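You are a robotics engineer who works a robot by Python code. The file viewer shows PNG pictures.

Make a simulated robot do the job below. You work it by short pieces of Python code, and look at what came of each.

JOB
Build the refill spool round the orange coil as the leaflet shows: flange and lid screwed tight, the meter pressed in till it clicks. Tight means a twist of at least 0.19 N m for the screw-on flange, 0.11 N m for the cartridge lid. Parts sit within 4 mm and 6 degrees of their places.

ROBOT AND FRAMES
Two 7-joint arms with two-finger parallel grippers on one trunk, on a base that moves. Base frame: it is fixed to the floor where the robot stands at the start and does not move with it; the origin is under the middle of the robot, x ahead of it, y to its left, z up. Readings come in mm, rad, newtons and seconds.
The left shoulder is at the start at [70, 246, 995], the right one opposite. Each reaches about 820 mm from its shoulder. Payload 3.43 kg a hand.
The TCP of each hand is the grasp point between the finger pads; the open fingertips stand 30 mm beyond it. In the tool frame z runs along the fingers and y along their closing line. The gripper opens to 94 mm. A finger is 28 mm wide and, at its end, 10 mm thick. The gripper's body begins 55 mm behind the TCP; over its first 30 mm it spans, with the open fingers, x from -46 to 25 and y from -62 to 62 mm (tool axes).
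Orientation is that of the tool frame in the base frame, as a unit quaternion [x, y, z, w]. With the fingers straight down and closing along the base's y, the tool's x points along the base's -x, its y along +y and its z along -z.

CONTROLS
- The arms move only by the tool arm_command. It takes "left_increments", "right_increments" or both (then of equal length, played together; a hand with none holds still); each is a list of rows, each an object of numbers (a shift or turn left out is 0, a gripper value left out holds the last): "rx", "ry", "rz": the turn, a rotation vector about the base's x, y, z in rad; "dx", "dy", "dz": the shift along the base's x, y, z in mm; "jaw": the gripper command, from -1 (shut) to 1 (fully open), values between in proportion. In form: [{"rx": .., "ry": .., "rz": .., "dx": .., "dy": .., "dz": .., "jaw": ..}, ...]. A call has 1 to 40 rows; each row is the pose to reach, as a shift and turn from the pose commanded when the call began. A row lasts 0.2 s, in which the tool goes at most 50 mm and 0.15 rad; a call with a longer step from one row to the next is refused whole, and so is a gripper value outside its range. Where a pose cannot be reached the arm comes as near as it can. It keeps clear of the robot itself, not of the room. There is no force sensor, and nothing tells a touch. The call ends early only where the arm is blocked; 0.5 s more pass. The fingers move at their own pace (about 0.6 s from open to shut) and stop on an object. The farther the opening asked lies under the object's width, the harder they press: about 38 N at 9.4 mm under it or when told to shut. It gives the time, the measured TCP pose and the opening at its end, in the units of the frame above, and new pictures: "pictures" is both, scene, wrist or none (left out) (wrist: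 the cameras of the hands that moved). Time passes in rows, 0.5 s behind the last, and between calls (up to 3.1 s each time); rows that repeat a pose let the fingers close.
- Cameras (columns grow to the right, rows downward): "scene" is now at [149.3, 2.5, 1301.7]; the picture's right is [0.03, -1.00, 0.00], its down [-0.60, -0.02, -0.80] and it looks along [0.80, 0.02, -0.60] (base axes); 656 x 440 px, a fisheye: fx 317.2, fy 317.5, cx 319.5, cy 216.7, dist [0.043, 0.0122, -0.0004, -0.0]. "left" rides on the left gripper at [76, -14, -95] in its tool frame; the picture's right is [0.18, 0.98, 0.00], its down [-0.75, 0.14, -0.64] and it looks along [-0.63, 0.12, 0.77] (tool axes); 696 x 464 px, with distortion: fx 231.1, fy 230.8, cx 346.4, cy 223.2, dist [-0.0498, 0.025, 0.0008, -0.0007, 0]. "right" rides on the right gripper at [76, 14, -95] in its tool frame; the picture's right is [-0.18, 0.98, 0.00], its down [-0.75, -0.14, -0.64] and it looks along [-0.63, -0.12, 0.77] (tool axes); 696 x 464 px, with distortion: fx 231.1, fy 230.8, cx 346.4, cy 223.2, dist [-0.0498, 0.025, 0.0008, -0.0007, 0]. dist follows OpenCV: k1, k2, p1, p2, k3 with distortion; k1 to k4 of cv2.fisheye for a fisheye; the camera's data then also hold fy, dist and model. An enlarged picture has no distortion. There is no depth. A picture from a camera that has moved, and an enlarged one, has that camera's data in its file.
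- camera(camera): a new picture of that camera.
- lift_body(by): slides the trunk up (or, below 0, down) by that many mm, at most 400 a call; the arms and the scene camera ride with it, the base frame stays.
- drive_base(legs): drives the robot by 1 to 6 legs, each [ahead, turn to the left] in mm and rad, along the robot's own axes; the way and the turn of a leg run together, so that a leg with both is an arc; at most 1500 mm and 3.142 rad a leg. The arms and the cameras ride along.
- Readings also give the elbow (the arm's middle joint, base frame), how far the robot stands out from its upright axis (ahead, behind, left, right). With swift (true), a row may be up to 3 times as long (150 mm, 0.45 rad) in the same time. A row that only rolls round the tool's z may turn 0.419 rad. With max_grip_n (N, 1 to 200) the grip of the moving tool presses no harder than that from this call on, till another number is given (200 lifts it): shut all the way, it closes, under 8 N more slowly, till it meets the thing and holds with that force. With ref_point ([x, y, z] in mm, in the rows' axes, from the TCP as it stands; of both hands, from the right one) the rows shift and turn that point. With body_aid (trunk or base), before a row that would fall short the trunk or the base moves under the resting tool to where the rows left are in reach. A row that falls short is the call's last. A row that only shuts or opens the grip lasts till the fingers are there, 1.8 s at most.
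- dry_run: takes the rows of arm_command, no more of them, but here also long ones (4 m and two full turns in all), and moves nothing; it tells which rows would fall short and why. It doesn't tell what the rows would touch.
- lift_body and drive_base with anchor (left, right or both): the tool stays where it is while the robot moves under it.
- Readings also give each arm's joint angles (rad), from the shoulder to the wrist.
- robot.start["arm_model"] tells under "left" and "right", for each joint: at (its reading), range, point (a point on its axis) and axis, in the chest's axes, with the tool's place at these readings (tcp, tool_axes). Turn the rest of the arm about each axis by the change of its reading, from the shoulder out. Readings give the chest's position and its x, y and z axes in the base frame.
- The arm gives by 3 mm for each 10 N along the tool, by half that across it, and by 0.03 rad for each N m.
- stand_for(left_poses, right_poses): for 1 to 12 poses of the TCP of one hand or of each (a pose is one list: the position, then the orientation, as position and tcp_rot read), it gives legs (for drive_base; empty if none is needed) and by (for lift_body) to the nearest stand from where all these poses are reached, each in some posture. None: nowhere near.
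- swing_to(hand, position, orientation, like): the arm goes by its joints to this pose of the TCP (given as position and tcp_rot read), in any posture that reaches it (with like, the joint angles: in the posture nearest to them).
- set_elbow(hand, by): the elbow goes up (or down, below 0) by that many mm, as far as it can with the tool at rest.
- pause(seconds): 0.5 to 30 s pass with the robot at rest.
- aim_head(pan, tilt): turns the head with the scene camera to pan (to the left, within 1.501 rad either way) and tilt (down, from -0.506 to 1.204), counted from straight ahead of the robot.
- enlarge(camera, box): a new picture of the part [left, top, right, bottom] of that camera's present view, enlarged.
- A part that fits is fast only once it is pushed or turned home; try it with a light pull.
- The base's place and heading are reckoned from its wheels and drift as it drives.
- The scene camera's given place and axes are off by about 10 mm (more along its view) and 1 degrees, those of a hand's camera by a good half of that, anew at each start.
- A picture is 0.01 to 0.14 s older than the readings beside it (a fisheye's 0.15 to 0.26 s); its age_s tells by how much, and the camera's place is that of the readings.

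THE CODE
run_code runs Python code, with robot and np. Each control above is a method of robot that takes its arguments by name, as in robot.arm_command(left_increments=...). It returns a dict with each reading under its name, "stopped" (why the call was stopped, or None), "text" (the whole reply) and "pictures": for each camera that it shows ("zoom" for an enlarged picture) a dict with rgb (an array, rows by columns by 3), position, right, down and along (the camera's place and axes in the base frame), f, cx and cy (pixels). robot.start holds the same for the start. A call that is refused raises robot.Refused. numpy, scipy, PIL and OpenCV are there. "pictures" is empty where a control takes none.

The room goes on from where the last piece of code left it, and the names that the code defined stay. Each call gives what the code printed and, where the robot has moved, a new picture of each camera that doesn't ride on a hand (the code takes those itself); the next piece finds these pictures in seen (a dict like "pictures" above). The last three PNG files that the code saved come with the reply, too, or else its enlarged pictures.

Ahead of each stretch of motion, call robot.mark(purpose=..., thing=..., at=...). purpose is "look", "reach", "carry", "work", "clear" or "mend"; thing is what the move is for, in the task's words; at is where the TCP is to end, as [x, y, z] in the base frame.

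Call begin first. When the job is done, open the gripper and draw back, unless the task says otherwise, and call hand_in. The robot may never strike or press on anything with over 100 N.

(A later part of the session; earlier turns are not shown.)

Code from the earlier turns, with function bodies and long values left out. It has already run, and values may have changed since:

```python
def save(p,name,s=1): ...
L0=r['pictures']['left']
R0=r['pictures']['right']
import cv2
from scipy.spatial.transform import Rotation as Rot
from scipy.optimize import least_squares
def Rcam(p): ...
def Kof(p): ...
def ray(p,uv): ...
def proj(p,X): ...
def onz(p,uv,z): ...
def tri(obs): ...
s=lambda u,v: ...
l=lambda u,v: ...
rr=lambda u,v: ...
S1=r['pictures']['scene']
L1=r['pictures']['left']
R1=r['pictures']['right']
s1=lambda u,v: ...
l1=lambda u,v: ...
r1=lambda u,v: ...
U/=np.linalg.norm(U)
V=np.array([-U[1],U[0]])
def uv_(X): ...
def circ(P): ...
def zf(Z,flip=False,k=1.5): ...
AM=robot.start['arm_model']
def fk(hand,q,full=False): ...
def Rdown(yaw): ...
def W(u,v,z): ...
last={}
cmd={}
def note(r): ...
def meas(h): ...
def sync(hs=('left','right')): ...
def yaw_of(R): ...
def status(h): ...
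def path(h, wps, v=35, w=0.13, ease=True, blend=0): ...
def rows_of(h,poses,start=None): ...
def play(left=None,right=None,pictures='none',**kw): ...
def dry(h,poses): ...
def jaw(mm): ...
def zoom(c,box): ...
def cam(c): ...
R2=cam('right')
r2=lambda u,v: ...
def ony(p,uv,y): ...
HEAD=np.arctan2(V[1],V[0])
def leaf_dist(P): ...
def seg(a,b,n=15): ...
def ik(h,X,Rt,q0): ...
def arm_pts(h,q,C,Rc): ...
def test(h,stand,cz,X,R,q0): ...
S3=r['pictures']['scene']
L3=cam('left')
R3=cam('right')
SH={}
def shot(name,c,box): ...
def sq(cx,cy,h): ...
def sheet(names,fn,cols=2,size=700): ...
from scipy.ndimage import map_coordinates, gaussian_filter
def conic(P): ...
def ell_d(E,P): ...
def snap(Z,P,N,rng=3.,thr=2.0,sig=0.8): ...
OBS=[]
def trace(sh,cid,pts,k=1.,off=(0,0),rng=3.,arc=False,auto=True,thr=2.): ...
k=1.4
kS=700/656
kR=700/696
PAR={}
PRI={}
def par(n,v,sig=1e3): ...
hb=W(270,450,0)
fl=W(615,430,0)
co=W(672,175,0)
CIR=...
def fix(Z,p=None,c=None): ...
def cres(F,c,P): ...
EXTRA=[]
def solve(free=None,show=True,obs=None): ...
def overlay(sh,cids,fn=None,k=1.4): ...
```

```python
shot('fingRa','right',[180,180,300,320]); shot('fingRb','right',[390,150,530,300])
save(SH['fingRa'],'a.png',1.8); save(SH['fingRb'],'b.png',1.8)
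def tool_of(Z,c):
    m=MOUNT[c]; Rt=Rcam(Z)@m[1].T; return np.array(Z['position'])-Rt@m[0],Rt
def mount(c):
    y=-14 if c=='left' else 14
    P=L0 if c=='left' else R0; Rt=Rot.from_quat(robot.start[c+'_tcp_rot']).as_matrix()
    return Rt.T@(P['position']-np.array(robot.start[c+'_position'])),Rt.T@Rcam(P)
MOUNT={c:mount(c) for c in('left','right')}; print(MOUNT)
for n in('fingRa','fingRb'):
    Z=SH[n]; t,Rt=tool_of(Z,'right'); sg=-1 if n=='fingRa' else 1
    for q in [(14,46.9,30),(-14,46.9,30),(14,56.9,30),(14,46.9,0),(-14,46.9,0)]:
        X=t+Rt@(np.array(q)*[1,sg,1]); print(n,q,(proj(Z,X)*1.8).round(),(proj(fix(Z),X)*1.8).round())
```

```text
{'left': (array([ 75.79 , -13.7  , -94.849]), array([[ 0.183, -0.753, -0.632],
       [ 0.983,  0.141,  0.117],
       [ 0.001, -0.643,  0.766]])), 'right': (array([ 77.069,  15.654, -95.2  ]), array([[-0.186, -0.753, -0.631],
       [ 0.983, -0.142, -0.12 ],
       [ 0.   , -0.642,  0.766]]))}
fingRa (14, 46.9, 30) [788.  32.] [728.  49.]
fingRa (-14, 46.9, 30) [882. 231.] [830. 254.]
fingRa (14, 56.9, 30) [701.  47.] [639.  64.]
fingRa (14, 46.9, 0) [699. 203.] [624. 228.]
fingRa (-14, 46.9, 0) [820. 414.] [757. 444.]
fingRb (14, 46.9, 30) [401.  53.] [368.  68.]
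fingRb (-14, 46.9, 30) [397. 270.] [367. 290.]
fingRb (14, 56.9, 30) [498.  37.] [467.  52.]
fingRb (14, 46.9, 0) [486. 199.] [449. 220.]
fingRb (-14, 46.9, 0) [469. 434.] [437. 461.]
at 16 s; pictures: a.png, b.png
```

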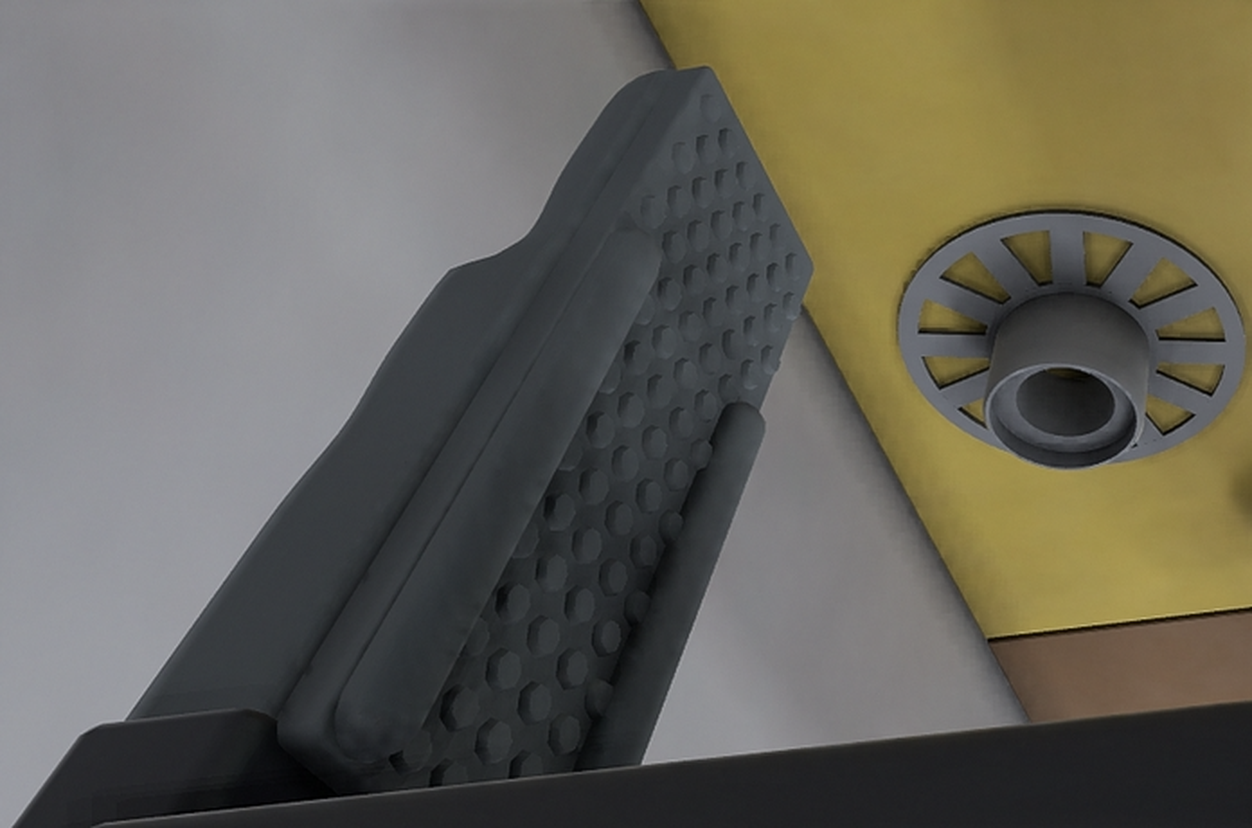

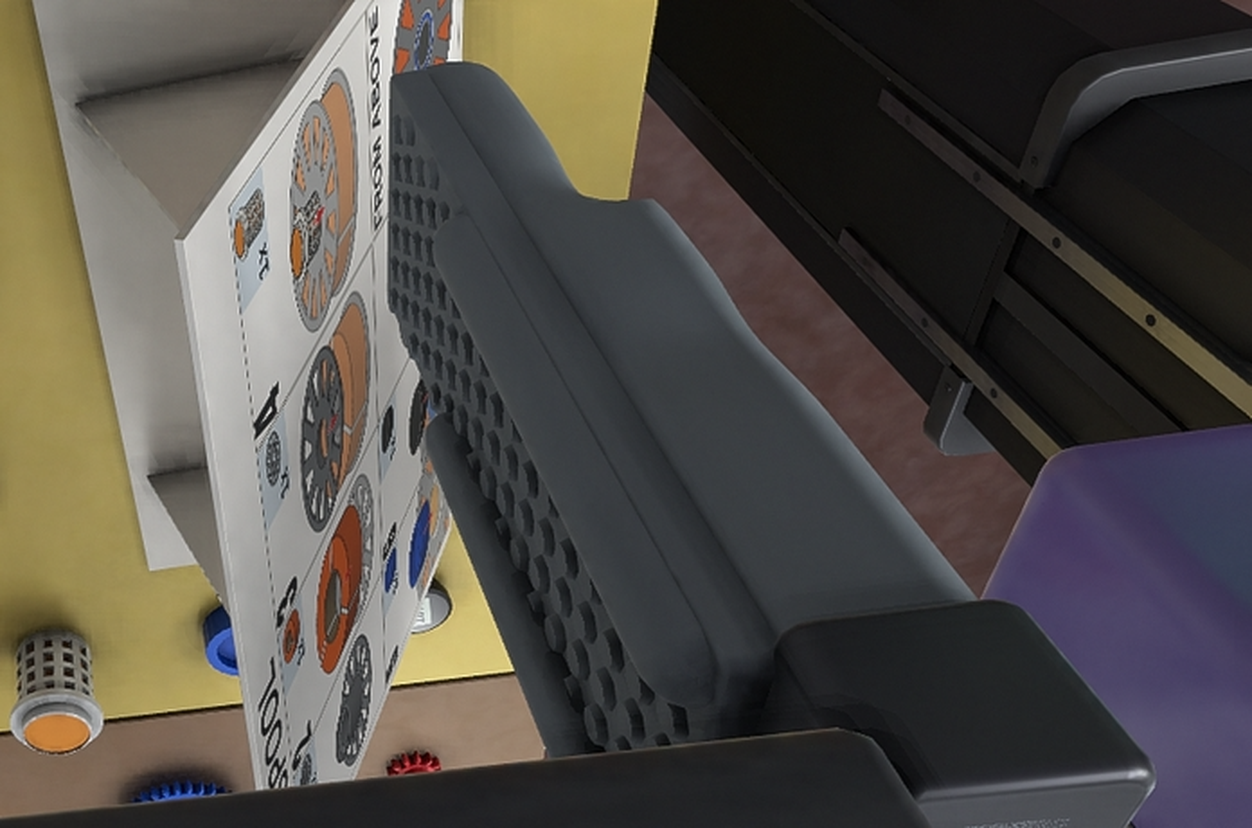

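```python
for P,c,pos,q in [(R3,'right',last['right_position'],last['right_tcp_rot']),(L3,'left',last['left_position'],last['left_tcp_rot']),(R1,'right',[418.0,-202.1,1296.2],[-0.001,1,0,0]),(L1,'left',[479.9,232.7,1310.6],[0,1,0,-.001]),(R2,'right',[380.2,-359.6,1250.2],Rdown(np.pi/2).as_quat())]:
    Rt=Rot.from_quat(q).as_matrix(); print(c,Rt.T@(P['position']-np.array(pos)),(Rt.T@Rcam(P)).ravel().round(4))
print(last['right_position'],last['right_tcp_rot'])
for i in range(3): 
    P=cam('right'); print(P['position'],P['along'])
shot('fingLa','left',[160,135,300,285]); shot('fingLb','left',[400,165,520,305])
save(SH['fingLa'],'a.png',1.8); save(SH['fingLb'],'b.png',1.8)
```

```text
right [ 76.583  15.135 -94.643] [-0.186 -0.754 -0.629  0.983 -0.143 -0.119 -0.    -0.641  0.768]
left [ 76.827 -14.303 -93.1  ] [ 0.184 -0.753 -0.631  0.983  0.142  0.118  0.001 -0.642  0.767]
right [ 77.171  14.454 -95.3  ] [-0.186 -0.753 -0.631  0.983 -0.143 -0.12   0.    -0.643  0.766]
left [ 76.388 -13.2   -94.147] [ 0.184 -0.752 -0.633  0.983  0.141  0.119 -0.001 -0.644  0.765]
right [ 75.3  14.9 -94.4] [-0.184 -0.75  -0.635  0.983 -0.141 -0.118 -0.002 -0.646  0.763]
[979.7, -461.1, 1250.5] [0.853, -0.522, -0.002, -0.002]
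[1001.2 -536.7 1344.7] [-0.182  0.619 -0.764]
[1001.2 -536.7 1344.7] [-0.182  0.619 -0.764]
[1001.2 -536.7 1344.7] [-0.182  0.619 -0.764]
at 16 s; pictures: a.png, b.png
```

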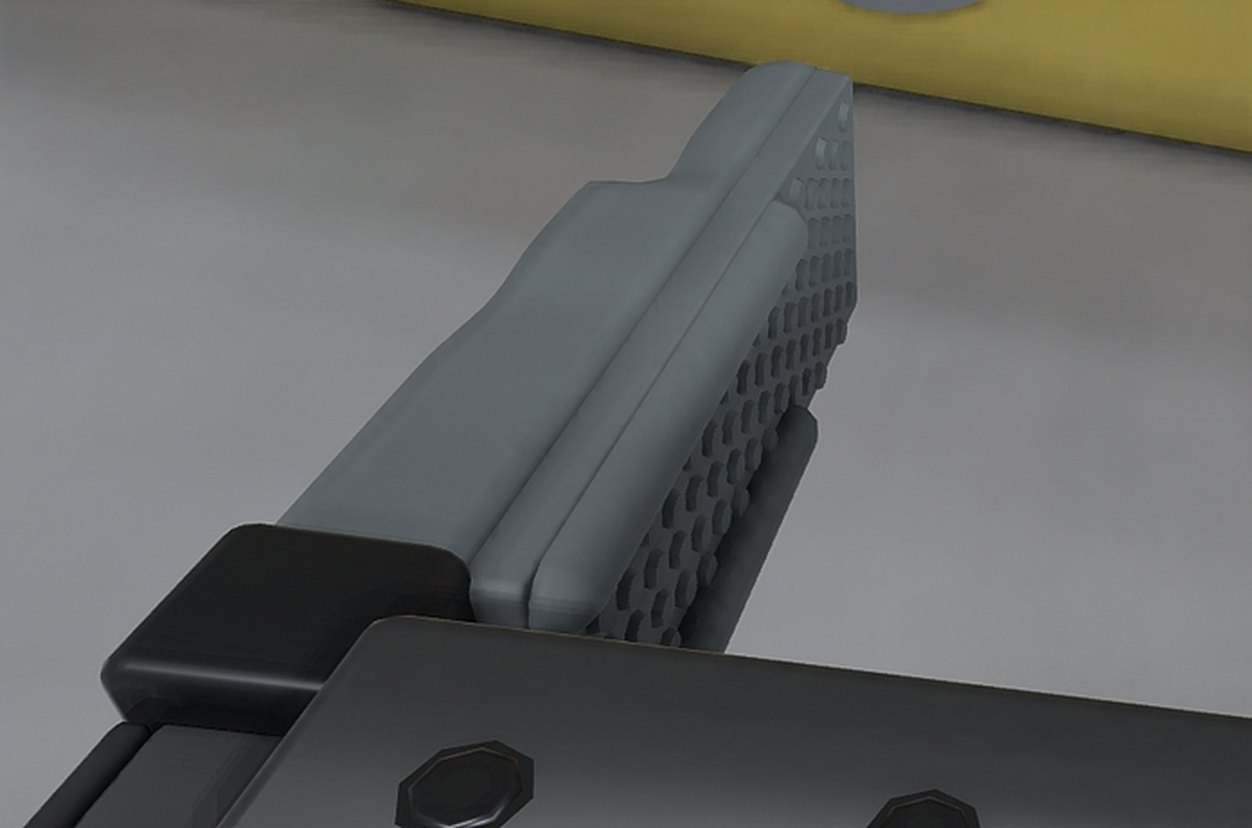

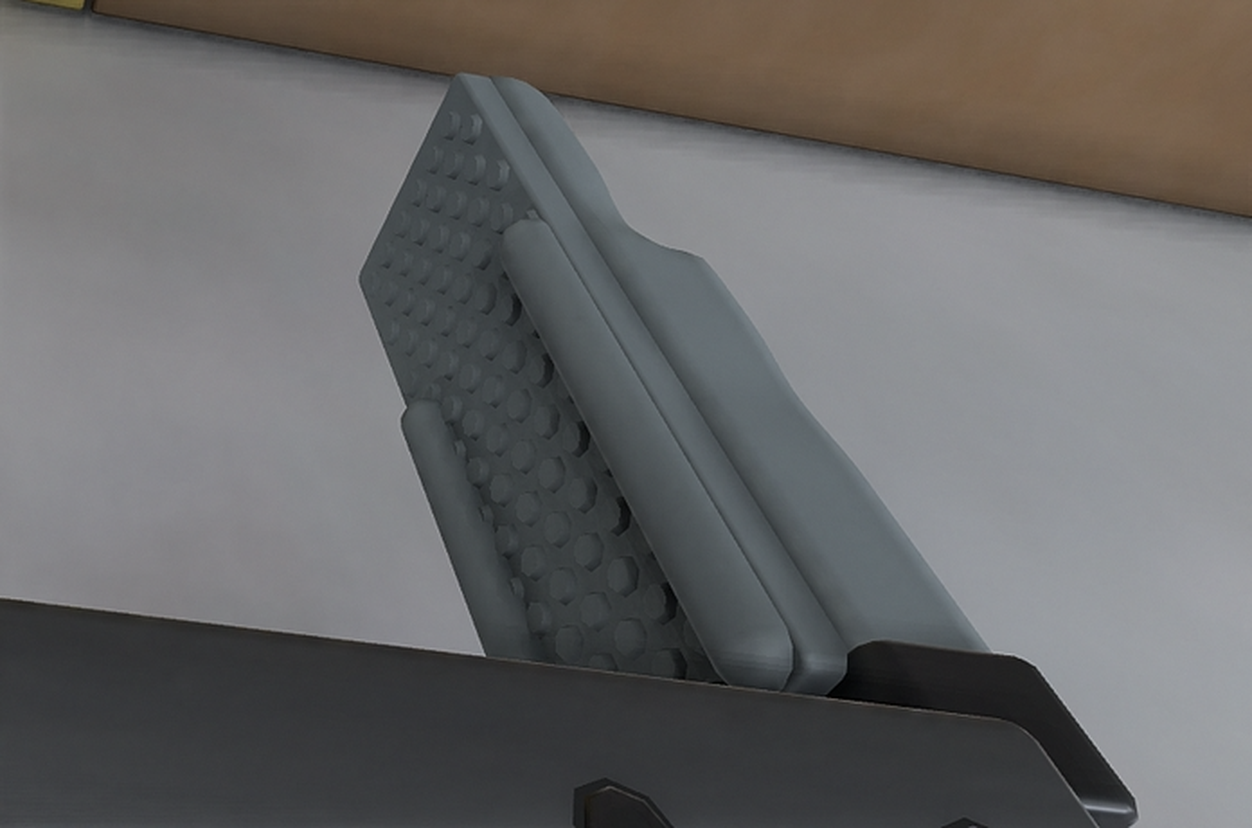

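```python
def nominal(c):
    az=np.arctan2(14.3,76)*(1 if c=='right' else -1); pt=np.radians(40)
    al=np.array([-np.cos(az)*np.sin(pt),-np.sin(az)*np.sin(pt),np.cos(pt)]); ri=np.array([-np.sin(az),np.cos(az),0]); return np.array([76,14.3*np.sign(az),-94.8]),np.c_[ri,np.cross(al,ri),al]
MOUNT={c:nominal(c) for c in('left','right')}
def toolcam(Z,p=None):
    o=dict(Z); m=MOUNT[Z['cam']]; o.update(position=m[0],right=m[1][:,0],down=m[1][:,1],along=m[1][:,2]); o.pop('grp',None); return fix(o,p)
par('pw',13.8,.6); par('pz',30,.4); par('pd',.8,.5)
FING=[]
def addf(sh,sg,op,a,b,k): FING.extend([(sh,1,sg,op,(np.array(a)+.5)/k-.5),(sh,-1,sg,op,(np.array(b)+.5)/k-.5)])
addf('fingRa',-1,93.8,(709,66),(815,267),1.8); addf('fingRb',1,93.8,(391,75),(389,303),1.8)
addf('fingLa',-1,93.9,(852,75),(857,302),1.8); addf('fingLb',1,93.9,(457,72),(358,278),1.8)
def fres(p): return np.concatenate([(proj(toolcam(SH[sh],p),[sx*p['pw'],sg*(op/2+p['pd']),p['pz']])-uv)/1.2 for sh,sx,sg,op,uv in FING])
EXTRA[:]=[fres]
def group(g,names,st=.6,sr=.002):
    for n in names: SH[n]['grp']=g
    if g+'_dx' not in PAR:
        for a in 'xyz': par(f'{g}_d{a}',0,st); par(f'{g}_r{a}',0,sr)
group('gR3',['hubR3','flR3','coR3']); group('gL3',['hubL3','flL3'])
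OBS[:]=[o for o in OBS if (o[0],o[1]) not in [('hubS3','b_rim'),('hubR3','h_in'),('coS3','c_out')]]
solve(); print(fres(PAR).round(1))
def dirv(deg): a=np.radians(deg); return np.r_[U*np.cos(a)+V*np.sin(a),0]
CO=np.array([PAR['cx'],PAR['cy'],0]); G=CO+dirv(-30)*67.5; print(uv_(CO),uv_(G),uv_([PAR['bx'],PAR['by']]),uv_([PAR['fx'],PAR['fy']]))
YC=HEAD+np.radians(150)
ps1=path('right',[(W(742,215,1060),Rdown(HEAD+np.radians(125)),jaw(80))])
ps=path('right',[(W(742,215,1060),Rdown(HEAD+np.radians(125)),jaw(80)),(G+[0,0,915],Rdown(YC),jaw(70)),(G+[0,0,846],None,None)])
dry('right',ps)
```

```text
hubS3/h_in:0.16  hubS3/h_bore:0.13  hubL3/b_rim:0.16  hubL3/h_in:0.10  hubL3/h_bore:0.10  hubR3/b_rim:0.13  hubR3/h_bore:0.15  flS3/f_rim:0.22  flS3/f_hole:0.17  flR3/f_rim:0.22  flR3/f_hole:0.13  flL3/f_hole:0.09  coS3/c_in:0.17  coR3/c_in:0.20  coR3/c_out:0.23  
scene_t0 -4.4±1.5; scene_r0 0.0108±0.0014; scene_t1 2.2±1.4; scene_r1 0.0043±0.0016; scene_t2 -6.0±1.4; scene_r2 0.0035±0.0014; left_t0 -3.2±0.4; left_r0 -0.0029±0.0023; left_t1 3.8±0.5; left_r1 0.0068±0.0023; left_t2 3.0±1.3; left_r2 -0.0013±0.0017; right_t0 5.0±0.4; right_r0 0.0068±0.0021; right_t1 -4.2±0.4; right_r1 0.0034±0.0024; right_t2 5.9±1.3; right_r2 -0.0001±0.0017; zt 778.0±1.5; bx 942.0±0.8; by 1.6±0.8; fx 1096.1±0.8; fy -329.7±0.9; cx 897.5±0.8; cy -503.3±1.0; Rb 99.2±0.2; Rhin 40.0±0.1; Hh 57.7±0.5; Rbore 27.2±0.1; Hl 45.8±0.5; Rf 99.2±0.2; Rfh 27.2±0.1; Hf 14.5±0.6; Rci 45.6±0.1; Rco 90.4±0.2; Hc 52.1±0.9; tb 3.5±0.5; pw 13.9±0.2; pz 29.9±0.4; pd 1.2±0.4
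[ 0.3 -0.2 -0.   1.1  0.2  0.7 -0.4 -1.8  0.1 -0.3 -0.   0.5  0.2 -0.2 -0.4  0.2]
[695. 188.] [754. 154.] [264. 455.] [630. 443.]
every row is in reach
at 16 s; pictures: scene
```

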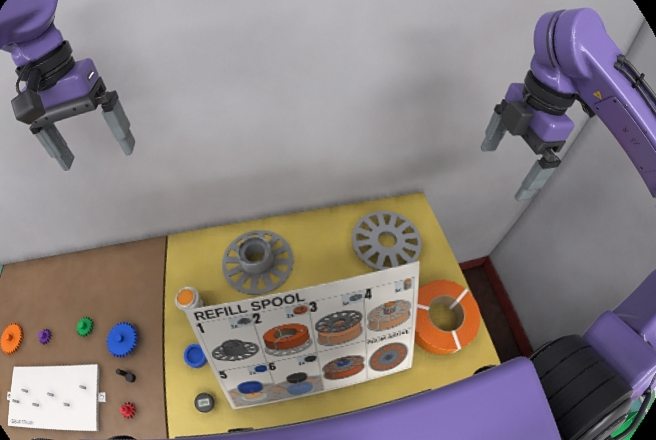

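```python
fS3=fix(S3,c='scene'); fR3=fix(R3,c='right')
TR=tri([(fS3,(838/2-.25,523/2-.25)),(fR3,(568/1.5-.17,288/1.5-.17))]); BR=tri([(fS3,(822/2-.25,737/2-.25)),(fR3,(648/1.5-.17,182/1.5-.17))])
TL=onz(fS3,(369/2,615/2),TR[0][2]); BL=onz(fS3,(467/2,819/2),780)
print(TR,uv_(TR[0]),BR,uv_(BR[0]),uv_(TL),uv_(BL),uv_(onz(fR3,(525/1.5,206/1.5),780)))
LEAF=np.array([BL,BR[0],TR[0],TL])
ps=path('right',[(W(748,215,1060),Rdown(HEAD+np.radians(125)),jaw(80)),(G+[0,0,915],Rdown(YC),jaw(70))],blend=1.5)
robot.mark(purpose='reach',thing='orange coil',at=[float(x) for x in G+[0,0,845]])
r=play(right=ps)
R4=cam('right'); save(R4,'a.png',1.5)
```

```text
(array([ 896.6, -372.9, 1040.4]), [0.5, 0.5]) [578. 246.] (array([ 760.7, -445.2,  780.9]), [0.2, 0.2]) [582.  92.] [156. 238.] [163.  80.] [577. 285.]
right pos [ 893.2 -570.9  916.5] uv [754. 153.] err [-0.5 -0.2  1.5] rot err [-0.006 -0.008  0.001] yaw 3.086 open 69.9 q [2.225, 2.436, 0.623, 2.379, -1.597, -1.977, -1.803] elbow [607.3, -751.3, 1105.5] chest z 1254.3
at 20 s; pictures: scene, a.png
```

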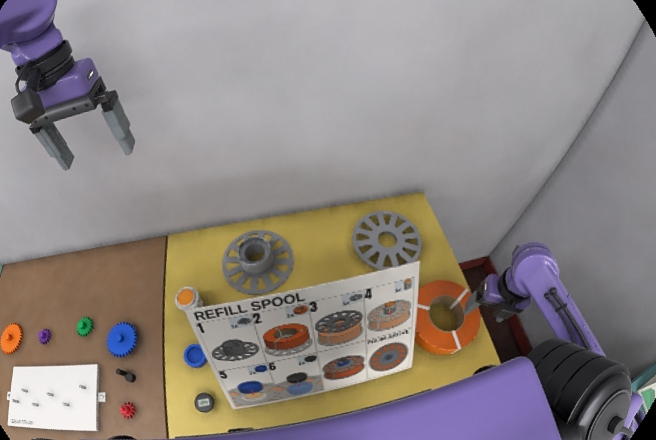

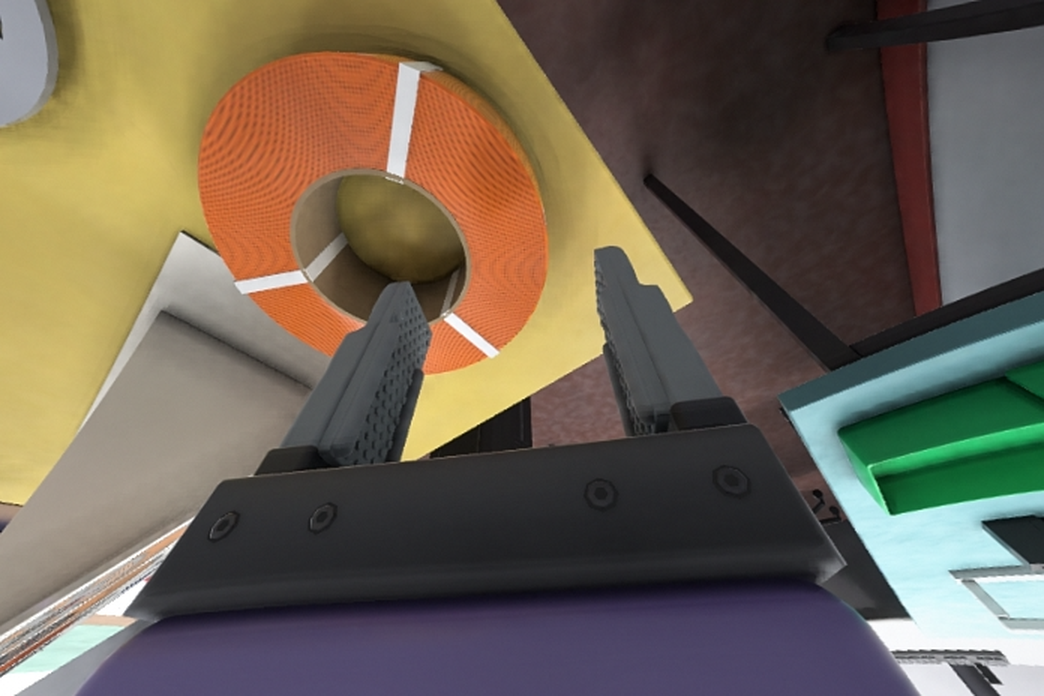

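```python
def campose(Z,c):
    t,Rt=tool_of(Z,c); R=Rot.from_matrix(Rt); print(c,'by camera: err',(t-cmd[c][0]).round(1),(R*cmd[c][1].inv()).as_rotvec().round(4)); return t,R
campose(R4,'right')
def auto(sh,cid,rng=4.,span=None,thr=3.,mask=None,n=160,tol=.7):
    Z=SH[sh]; F=fix(Z); c=CIR[cid](PAR) if isinstance(cid,str) else cid
    a=np.linspace(0,2*np.pi,n,endpoint=False) if span is None else np.radians(np.linspace(*span,n))
    f=lambda a:proj(F,np.c_[c[0]+c[3]*np.cos(a),c[1]+c[3]*np.sin(a),0*a+c[2]])
    C=f(a); T=f(a+1e-3)-C; N=np.c_[T[:,1],-T[:,0]]/np.linalg.norm(T,axis=1)[:,None]
    Q,ok=snap(Z,C,N,rng,thr)
    if mask is not None: ok&=mask(Q)
    d=((Q-C)*N).sum(1); A=np.c_[np.ones(n),np.cos(a),np.sin(a)]
    best=None; idx=np.where(ok)[0]; rs=np.random.RandomState(0)
    if len(idx)<10: print(sh,cid,'too few'); return 0
    for _ in range(400):
        j=rs.choice(idx,3,replace=False); x=np.linalg.lstsq(A[j],d[j],rcond=None)[0]
        if np.abs(x).max()>rng*1.2: continue
        m=ok&(np.abs(A@x-d)<tol)
        if best is None or m.sum()>best.sum(): best=m
    if isinstance(cid,str):
        OBS[:]=[o for o in OBS if not(o[0]==sh and o[1]==cid)]; OBS.append((sh,cid,Q[best]))
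        print(sh,cid,best.sum(),'shift',np.linalg.lstsq(A[best],d[best],rcond=None)[0].round(1))
    return Q[best]
shot('coR4','right',[125,25,375,255]); group('gR4',['coR4'])
CIR['c_bot']=lambda p:(p['cx'],p['cy'],p['zt'],p['Rci'])
overlay('coR4',['c_in','c_out','c_bot'],'a.png',2)
print('teal leaflet corner',onz(fix(S1,c='scene'),(595,100),1042),onz(fix(S1,c='scene'),(557,158),780))
```

```text
right by camera: err [-0.7 -1.   0.6] [-0.005 -0.009 -0.001]
teal leaflet corner [  826.969 -1309.383  1042.   ] [  763.377 -1182.3     780.   ]
at 20 s; pictures: a.png
```

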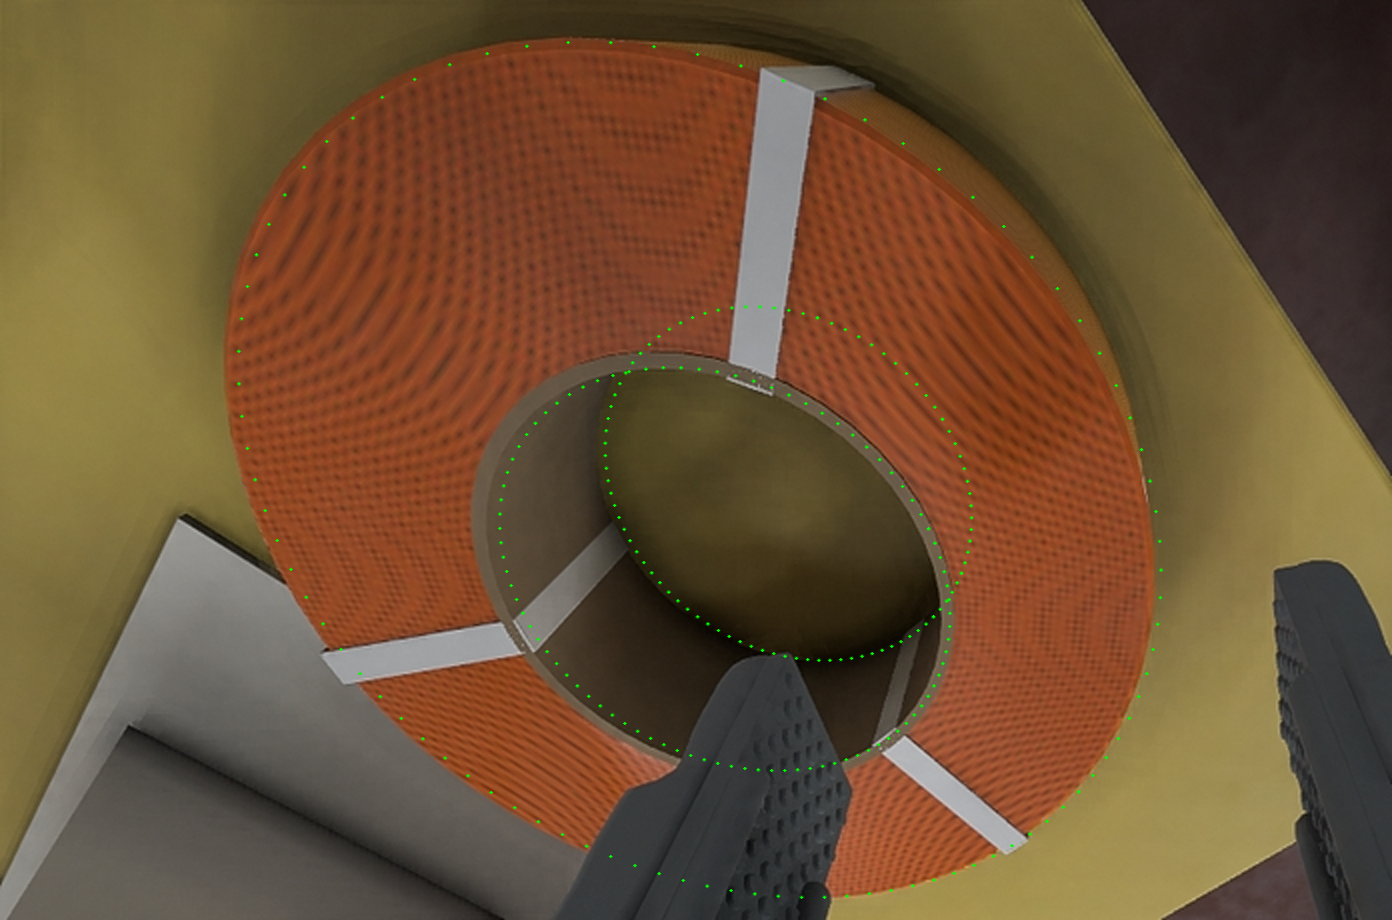

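```python
print(trace('coR4','c_in',[(660,752),(540,652),(486,520),(530,420),(640,368),(800,405),(905,500),(943,620),(925,705),(860,760)],2,arc=True,rng=2.5),
trace('coR4','c_bot',[(612,378),(600,420),(601,470),(615,520),(650,575),(700,620),(770,655)],2,auto=False),
trace('coR4','c_out',[(660,44),(540,39),(400,85),(280,190),(224,370),(245,490),(285,580),(400,727),(580,845)],2,arc=True,rng=2.5))
addf('coR4',-1,69.9,(791,656),(852,795),2); FING.append(('coR4',1,1,69.9,(np.array([1274,571])+.5)/2-.5))
solve(); print(fres(PAR).round(1))
overlay('coR4',['c_in','c_out','c_bot'],'a.png',2)
```

```text
63 7 40
hubS3/h_in:0.15  hubS3/h_bore:0.12  hubL3/b_rim:0.16  hubL3/h_in:0.11  hubL3/h_bore:0.10  hubR3/b_rim:0.16  hubR3/h_bore:0.17  flS3/f_rim:0.22  flS3/f_hole:0.18  flR3/f_rim:0.25  flR3/f_hole:0.14  flL3/f_hole:0.10  coS3/c_in:0.17  coR3/c_in:0.30  coR3/c_out:0.26  coR4/c_in:0.60  coR4/c_bot:0.81  coR4/c_out:1.31  
scene_t0 -4.6±1.3; scene_r0 0.0095±0.0012; scene_t1 0.7±1.2; scene_r1 0.0041±0.0015; scene_t2 -4.4±1.0; scene_r2 0.0032±0.0012; left_t0 -3.1±0.4; left_r0 -0.0031±0.0023; left_t1 3.5±0.5; left_r1 0.0061±0.0022; left_t2 4.2±1.0; left_r2 -0.0014±0.0017; right_t0 5.4±0.3; right_r0 0.0086±0.0016; right_t1 -4.1±0.4; right_r1 0.0006±0.0019; right_t2 7.2±1.0; right_r2 -0.0009±0.0015; zt 777.8±1.1; bx 942.6±0.7; by 1.9±0.6; fx 1096.2±0.6; fy -328.9±0.5; cx 898.0±0.6; cy -502.1±0.6; Rb 99.0±0.1; Rhin 39.9±0.1; Hh 58.0±0.5; Rbore 27.1±0.0; Hl 46.0±0.4; Rf 99.0±0.1; Rfh 27.1±0.0; Hf 15.1±0.4; Rci 45.5±0.1; Rco 89.9±0.1; Hc 53.3±0.2; tb 3.9±0.4; pw 13.7±0.1; pz 29.9±0.4; pd 0.8±0.3
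[ 0.2  0.  -0.1  1.3  0.1  1.  -0.3 -1.5  0.  -0.2 -0.   0.3  0.2 -0.1 -0.3  0.2 -0.5 -1.2  0.3 -0.8  0.   0. ]
at 20 s; pictures: a.png
```

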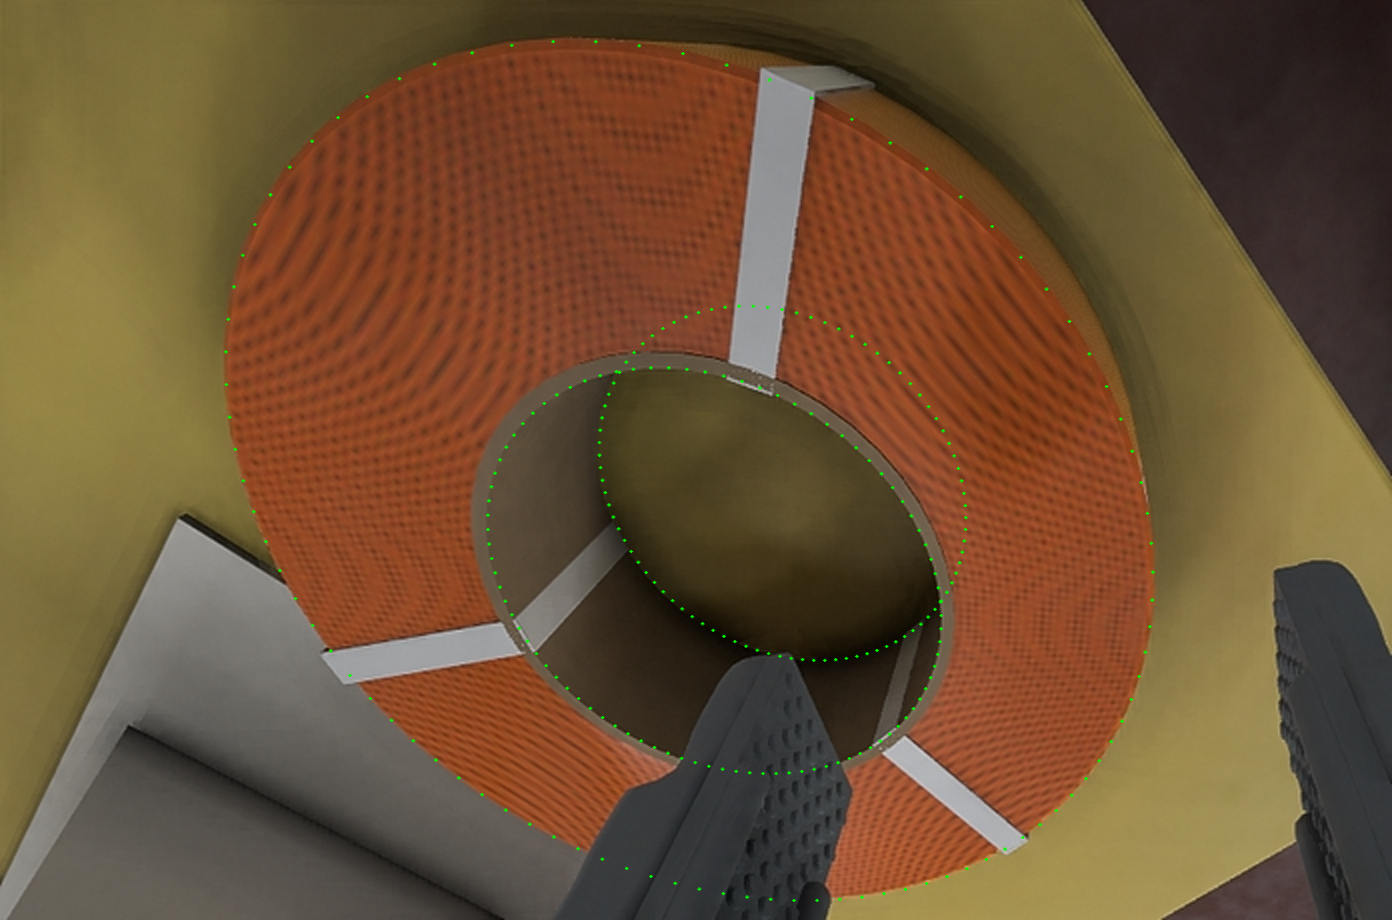

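```python
def chest(): return np.array(last['chest position'],float),np.array(last['chest axes'],float).T
def jac(h,q):
    x,R=fk(h,q); J=np.zeros((6,7))
    for i in range(7):
        d=np.zeros(7); d[i]=1e-5; x2,R2_=fk(h,q+d); J[:3,i]=(x2-x)/1e-5/1000; J[3:,i]=Rot.from_matrix(R2_@R.T).as_rotvec()/1e-5
    return x,R,J
def sim(h,q,poses,C=None,Rc=None,verbose=True,every=3):
    if C is None: C,Rc=chest()
    q=np.array(q,float); lo,hi=np.array(AM[h]['range']).T
    for n,(p,R,*_) in enumerate(poses):
        X=Rc.T@(p-C); Rt=Rc.T@R.as_matrix()
        for it in range(8):
            x,Rq,J=jac(h,q); e=np.r_[(X-x)/1000,Rot.from_matrix(Rt@Rq.T).as_rotvec()]
            q=np.clip(q+0.6*J.T@np.linalg.solve(J@J.T+1e-5*np.eye(6),e),lo,hi)
        P=arm_pts(h,q,C,Rc)
        if verbose and (n%every==0 or n==len(poses)-1): print(n,q.round(2),'elbow',uv_(P[3]),P[3][2].round(),'clear',leaf_dist(np.r_[seg(P[1],P[3]),seg(P[3],P[5])]).min().round(),'err',np.linalg.norm(e).round(3))
    return q
keep=cmd['right']
cmd['right']=(np.array([418.0,-202.1,1296.2]),Rdown(0))
print(sim('right',[2.962,0.572,0.578,1.864,-0.031,-1.768,1.19],path('right',[([380,-360,1250],Rdown(np.pi/2),None)]),np.array([0,0,1253.]),np.eye(3),False),'real [2.663,1.398,0.981,2.039,-0.204,-2.496,0.068]')
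print(sim('right',[2.667,1.398,0.977,2.04,-0.204,-2.498,0.07],ps,verbose=False),'real',last['right_joint angles'])
cmd['right']=keep
HB=np.array([PAR['bx'],PAR['by'],0]); CO=np.array([PAR['cx'],PAR['cy'],0]); G=CO+dirv(-30)*66.7; GH=HB+dirv(-30)*66.7
pp=path('right',[(G+[0,0,846],None),(G+dirv(0)*10+[0,0,900],None),(W(730,350,940),None),(W(600,410,940),None),(GH+[0,0,935],None),(GH+[0,0,868],None)],blend=1.5)
sim('right',last['right_joint angles'],pp)
```

```text
[ 2.967  1.339  0.645  2.038 -0.25  -2.373 -0.053] real [2.663,1.398,0.981,2.039,-0.204,-2.496,0.068]
[ 2.365  2.566  0.592  2.37  -1.591 -2.175 -1.809] real [2.225, 2.436, 0.623, 2.379, -1.597, -1.977, -1.803]
0 [ 2.24  2.44  0.59  2.35 -1.63 -1.95 -1.83] elbow [ 782. -180.] 1104.0 clear 209.0 err 0.0
3 [ 2.29  2.45  0.51  2.28 -1.71 -1.89 -1.88] elbow [ 780. -173.] 1094.0 clear 203.0 err 0.0
6 [ 2.54  2.18  0.37  2.17 -1.51 -1.96 -1.67] elbow [827. -94.] 1110.0 clear 187.0 err 0.0
9 [ 2.97  2.11 -0.1   1.95 -1.39 -2.1  -1.52] elbow [830. -27.] 1101.0 clear 162.0 err 0.212
12 [ 2.97  2.46 -0.17  1.95 -1.18 -2.72 -1.04] elbow [760. -41.] 1024.0 clear 91.0 err 0.506
15 [ 2.97  2.3  -0.63  2.12 -0.48 -2.86 -0.22] elbow [787. -42.] 1047.0 clear 16.0 err 1.058
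18 [ 0.15 -0.4   2.57  1.71  2.86 -2.23 -2.  ] elbow [454.  33.] 1001.0 clear 57.0 err 0.907
21 [ 0.3  -0.4   2.57  1.44  2.86 -2.24 -1.73] elbow [454.  69.] 1013.0 clear 27.0 err 0.926
24 [ 0.36 -0.4   2.57  1.23  2.86 -2.08 -1.66] elbow [454.  84.] 1020.0 clear 7.0 err 0.904
25 [ 0.37 -0.4   2.57  1.2   2.86 -2.04 -1.67] elbow [454.  85.] 1020.0 clear 4.0 err 0.894
at 20 s; pictures: none, as the robot has not moved
```

```python
def swivel(h,q,dz,verbose=True):
    C,Rc=chest(); q=np.array(q,float); X,Rt=fk(h,q); z0=fk(h,q,True)[2][3][2]
    for it in range(400):
        x,Rq,J=jac(h,q); n=np.linalg.svd(J)[2][-1]
        z=fk(h,q,True)[2][3][2]; g=(fk(h,q+1e-4*n,True)[2][3][2]-z)/1e-4
        if abs(z-z0-dz)<1.5 or abs(g)<3: break
        q=q+n*np.clip((z0+dz-z)/g,-.03,.03)
        x,Rq,J=jac(h,q); q=q+np.linalg.pinv(J)@np.r_[(X-x)/1000,Rot.from_matrix(Rt@Rq.T).as_rotvec()]
    if verbose: P=arm_pts(h,q,C,Rc); print('swivel',q.round(2),uv_(P[3]),P[3][2].round())
    return q
for dz in (120,200):
    q=swivel('right',last['right_joint angles'],dz); sim('right',q,pp,every=4)
```

```text
swivel [ 1.65  2.07  0.96  2.38 -1.59 -1.46 -1.79] [ 849. -144.] 1228.0
0 [ 1.66  2.04  0.92  2.35 -1.62 -1.42 -1.8 ] elbow [ 852. -138.] 1227.0 clear 209.0 err 0.0
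4 [ 1.69  1.94  0.88  2.27 -1.61 -1.39 -1.79] elbow [ 861. -111.] 1226.0 clear 201.0 err 0.0
8 [ 1.79  1.51  0.95  2.   -1.33 -1.41 -1.68] elbow [870.  16.] 1247.0 clear 188.0 err 0.0
12 [ 1.75  1.08  0.99  1.78 -1.19 -1.36 -1.55] elbow [825. 129.] 1267.0 clear 179.0 err 0.0
16 [ 1.7   0.71  1.04  1.67 -1.13 -1.33 -1.32] elbow [749. 207.] 1271.0 clear 166.0 err 0.0
20 [ 1.65  0.32  1.1   1.46 -1.06 -1.34 -1.15] elbow [648. 253.] 1263.0 clear 175.0 err 0.0
24 [ 1.49  0.07  1.1   1.17 -1.09 -1.3  -1.16] elbow [574. 258.] 1218.0 clear 139.0 err 0.0
25 [ 1.47  0.06  1.09  1.14 -1.1  -1.28 -1.18] elbow [571. 257.] 1211.0 clear 132.0 err 0.0
swivel [ 0.86  1.96  1.59  2.38 -1.6  -1.11 -1.78] [862. -91.] 1308.0
0 [ 0.86  1.93  1.57  2.35 -1.62 -1.09 -1.78] elbow [865. -84.] 1302.0 clear 209.0 err 0.0
4 [ 0.87  1.85  1.58  2.27 -1.6  -1.11 -1.78] elbow [869. -67.] 1287.0 clear 201.0 err 0.0
8 [ 0.98  1.52  1.77  2.   -1.34 -1.47 -1.67] elbow [870.  11.] 1235.0 clear 188.0 err 0.0
12 [ 1.09  1.14  1.8   1.78 -1.3  -1.69 -1.46] elbow [832. 105.] 1192.0 clear 173.0 err 0.0
16 [ 1.16  0.78  1.74  1.67 -1.32 -1.78 -1.18] elbow [764. 180.] 1169.0 clear 133.0 err 0.0
20 [ 1.21  0.4   1.68  1.46 -1.33 -1.82 -0.99] elbow [667. 231.] 1159.0 clear 114.0 err 0.0
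24 [ 1.14  0.14  1.64  1.17 -1.46 -1.69 -1.06] elbow [593. 234.] 1134.0 clear 83.0 err 0.0
25 [ 1.12  0.13  1.64  1.14 -1.48 -1.67 -1.08] elbow [590. 232.] 1129.0 clear 77.0 err 0.0
at 20 s; pictures: none, as the robot has not moved
```

```python
robot.mark(purpose='reach',thing='orange coil',at=[float(x) for x in G+[0,0,846]])
r=note(robot.set_elbow(hand='right',by=115)); status('right'); campose(cam('right'),'right')
```

```text
right pos [ 893.4 -571.2  916.8] uv [754. 154.] err [-0.3 -0.5  1.8] rot err [-0.004 -0.006 -0.001] yaw 3.084 open 69.9 q [1.665, 2.077, 0.953, 2.382, -1.587, -1.48, -1.789] elbow [668.8, -793.8, 1225.3] chest z 1253.2
right by camera: err [-1.  -0.5  2.1] [-0.005 -0.006 -0.   ]
at 21 s; pictures: scene
```

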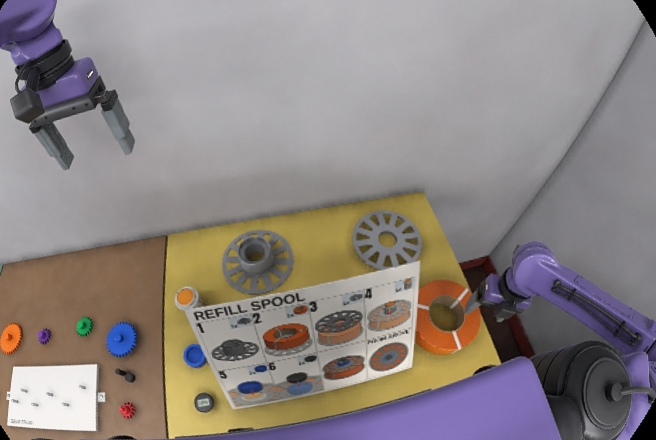

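```python
def rebase(h,dp,dr): cmd[h]=(cmd[h][0]+np.array(dp,float),Rot.from_rotvec(dr)*cmd[h][1])
def hold(h,n,j=None): return [(cmd[h][0],cmd[h][1],j)]*n
rebase('right',[-.6,-.5,1.5],[-.005,-.007,0])
ps=path('right',[(G+[0,0,846],Rdown(YC),jaw(62))],v=20)
ps+= [(ps[-1][0],ps[-1][1],-1)]
r=play(right=ps)
R5=cam('right'); campose(R5,'right'); save(R5,'a.png',1.5)
shot('coR5','right',[130,30,470,330]); overlay('coR5',['c_in','c_out','c_bot'],'b.png',2)
```

```text
STOPPED stopped in row 7 (right hand): the arm was blocked; the commanded pose is now the measured one
clock: 22.9
left_position: [795.1, 112.5, 1310.9]
left_tcp_rot: [-0.234, 0.972, -0.001, 0.001]
left_opening: 93.9
left_joint angles: [2.958, 0.197, 0.206, 1.599, 0.278, -1.682, 0.721]
left_elbow: [476.4, 21.8, 1526.6]
right_position: [893.8, -569.9, 862.3]
right_tcp_rot: [0.999, -0.025, -0.002, 0.021]
right_opening: 56.7
right_joint angles: [1.676, 1.902, 0.766, 2.257, -1.744, -1.309, -1.74]
right_elbow: [715.5, -783.9, 1223.6]
right joints allow a turn about the tool's z of: [4.712, -1.222]
trunk travel left (down, up): [-834.0, 6.0]
robot x, y, heading: [475.7, -315.9, 0.472]
stands out: [537.0, 272.0, 360.0, 598.0]
chest position: [475.9, -314.6, 1253.1]
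chest axes: [[0.8906, 0.4548, 0.0017], [-0.4548, 0.8906, -0.0012], [-0.002, 0.0003, 1.0]]
head pan, tilt: [-0.202, 0.949]
stopped in row 7 (right hand): the arm was blocked; the commanded pose is now the measured one
right pos [ 893.8 -569.9  862.3] uv [753. 154.] err [-0.5 -1.2 16.3] rot err [-0.042  0.005  0.007] yaw 3.092 open 56.7 q [1.676, 1.902, 0.766, 2.257, -1.744, -1.309, -1.74] elbow [715.5, -783.9, 1223.6] chest z 1253.1
right by camera: err [-1.5 -1.7 14.7] [-0.043  0.006  0.008]
at 23 s; pictures: scene, a.png, b.png
```

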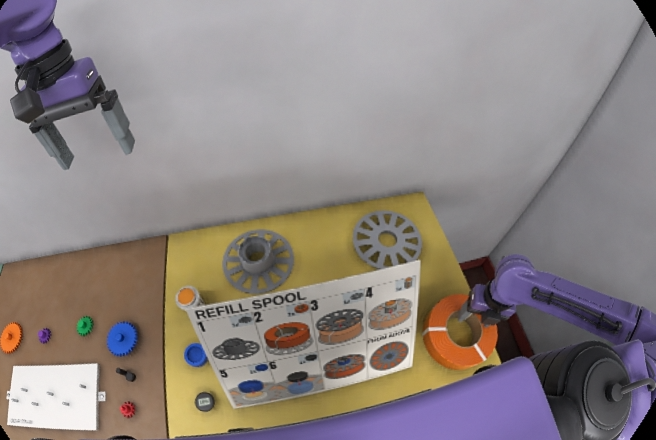

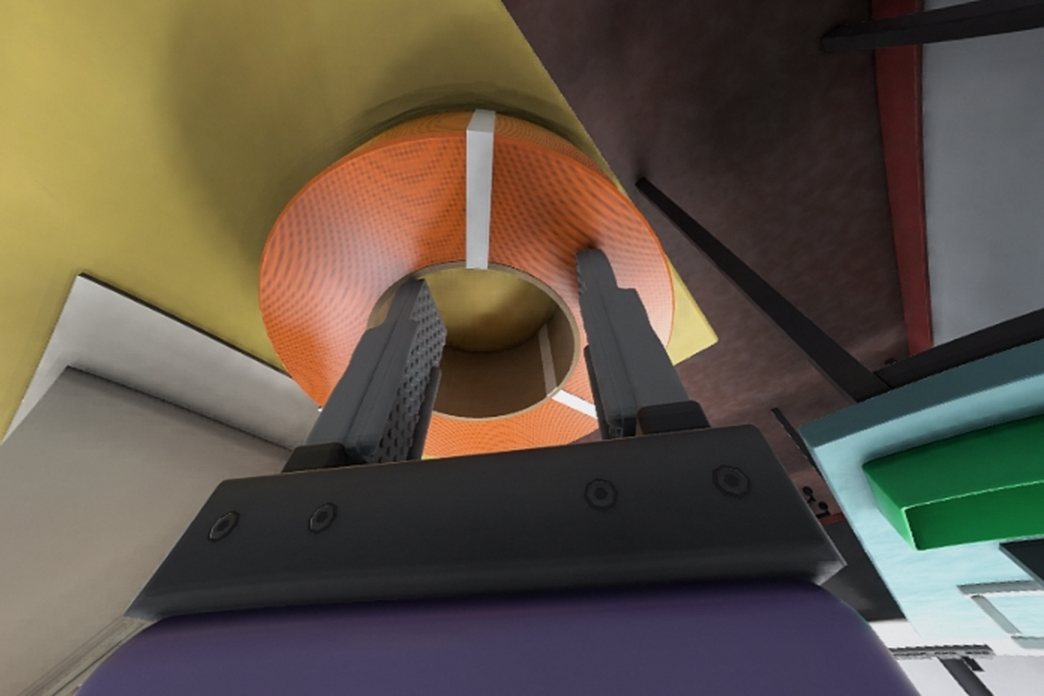

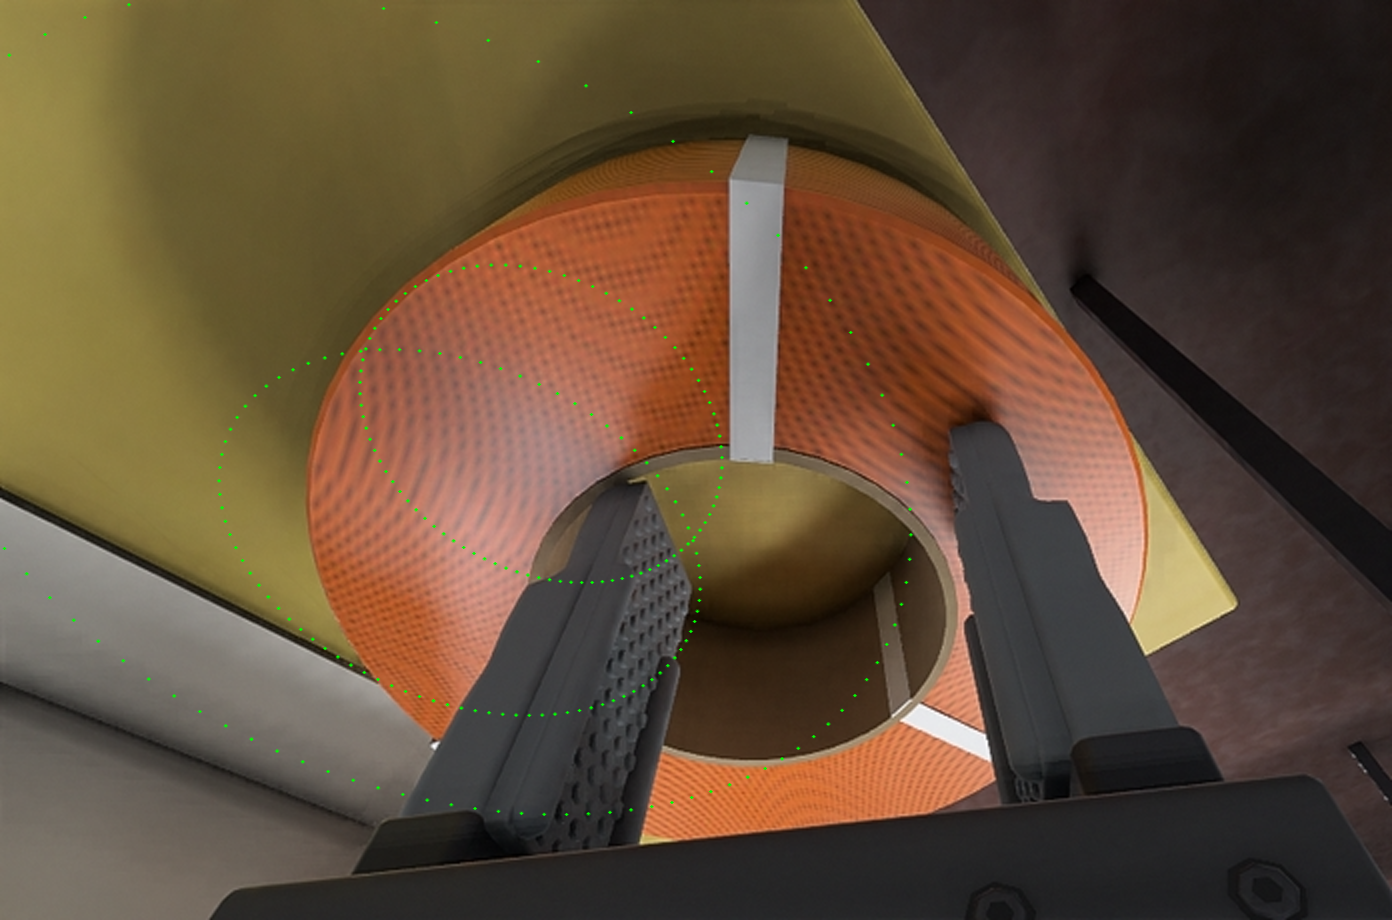

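```python
sync(['right'])
oldC=(PAR['cx'],PAR['cy'])
par('c2x',895);par('c2y',-552)
CIR['c2_in']=lambda p:(p['c2x'],p['c2y'],p['zt']+p['Hc'],p['Rci'])
CIR['c2_out']=lambda p:(p['c2x'],p['c2y'],p['zt']+p['Hc']-1,p['Rco'])
CIR['c2_bot']=lambda p:(p['c2x'],p['c2y'],p['zt'],p['Rci'])
group('gR5',['coR5'])
trace('coR5','c2_in',[(650,468),(700,459),(800,464),(870,494),(925,548),(946,615),(930,680),(870,735),(770,759),(680,745)],2,arc=True,rng=2.5)
solve(['c2x','c2y'])
print(PAR['c2x']-oldC[0],PAR['c2y']-oldC[1],uv_([PAR['c2x'],PAR['c2y']]))
overlay('coR5',['c2_in','c2_out','c2_bot'],'a.png',2)
shot('coS5','scene',sq(460,332,48)); shot('hubS5','scene',sq(258,262,42)); shot('flS5','scene',sq(387,240,42))
sheet([overlay('coS5',['c2_in','c2_out']),overlay('hubS5',['h_in','b_rim']),overlay('flS5',['f_hole','f_rim'])],'b.png')
```

```text
hubS3/h_in:0.15  hubS3/h_bore:0.12  hubL3/b_rim:0.16  hubL3/h_in:0.11  hubL3/h_bore:0.10  hubR3/b_rim:0.16  hubR3/h_bore:0.17  flS3/f_rim:0.22  flS3/f_hole:0.18  flR3/f_rim:0.25  flR3/f_hole:0.14  flL3/f_hole:0.10  coS3/c_in:0.17  coR3/c_in:0.30  coR3/c_out:0.26  coR4/c_in:0.60  coR4/c_bot:0.81  coR4/c_out:1.31  coR5/c2_in:0.27  
c2x 864.9±0.1; c2y -549.6±0.1
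-33.14689218003173 -47.516604638625495 [722. 138.]
at 23 s; pictures: a.png, b.png
```

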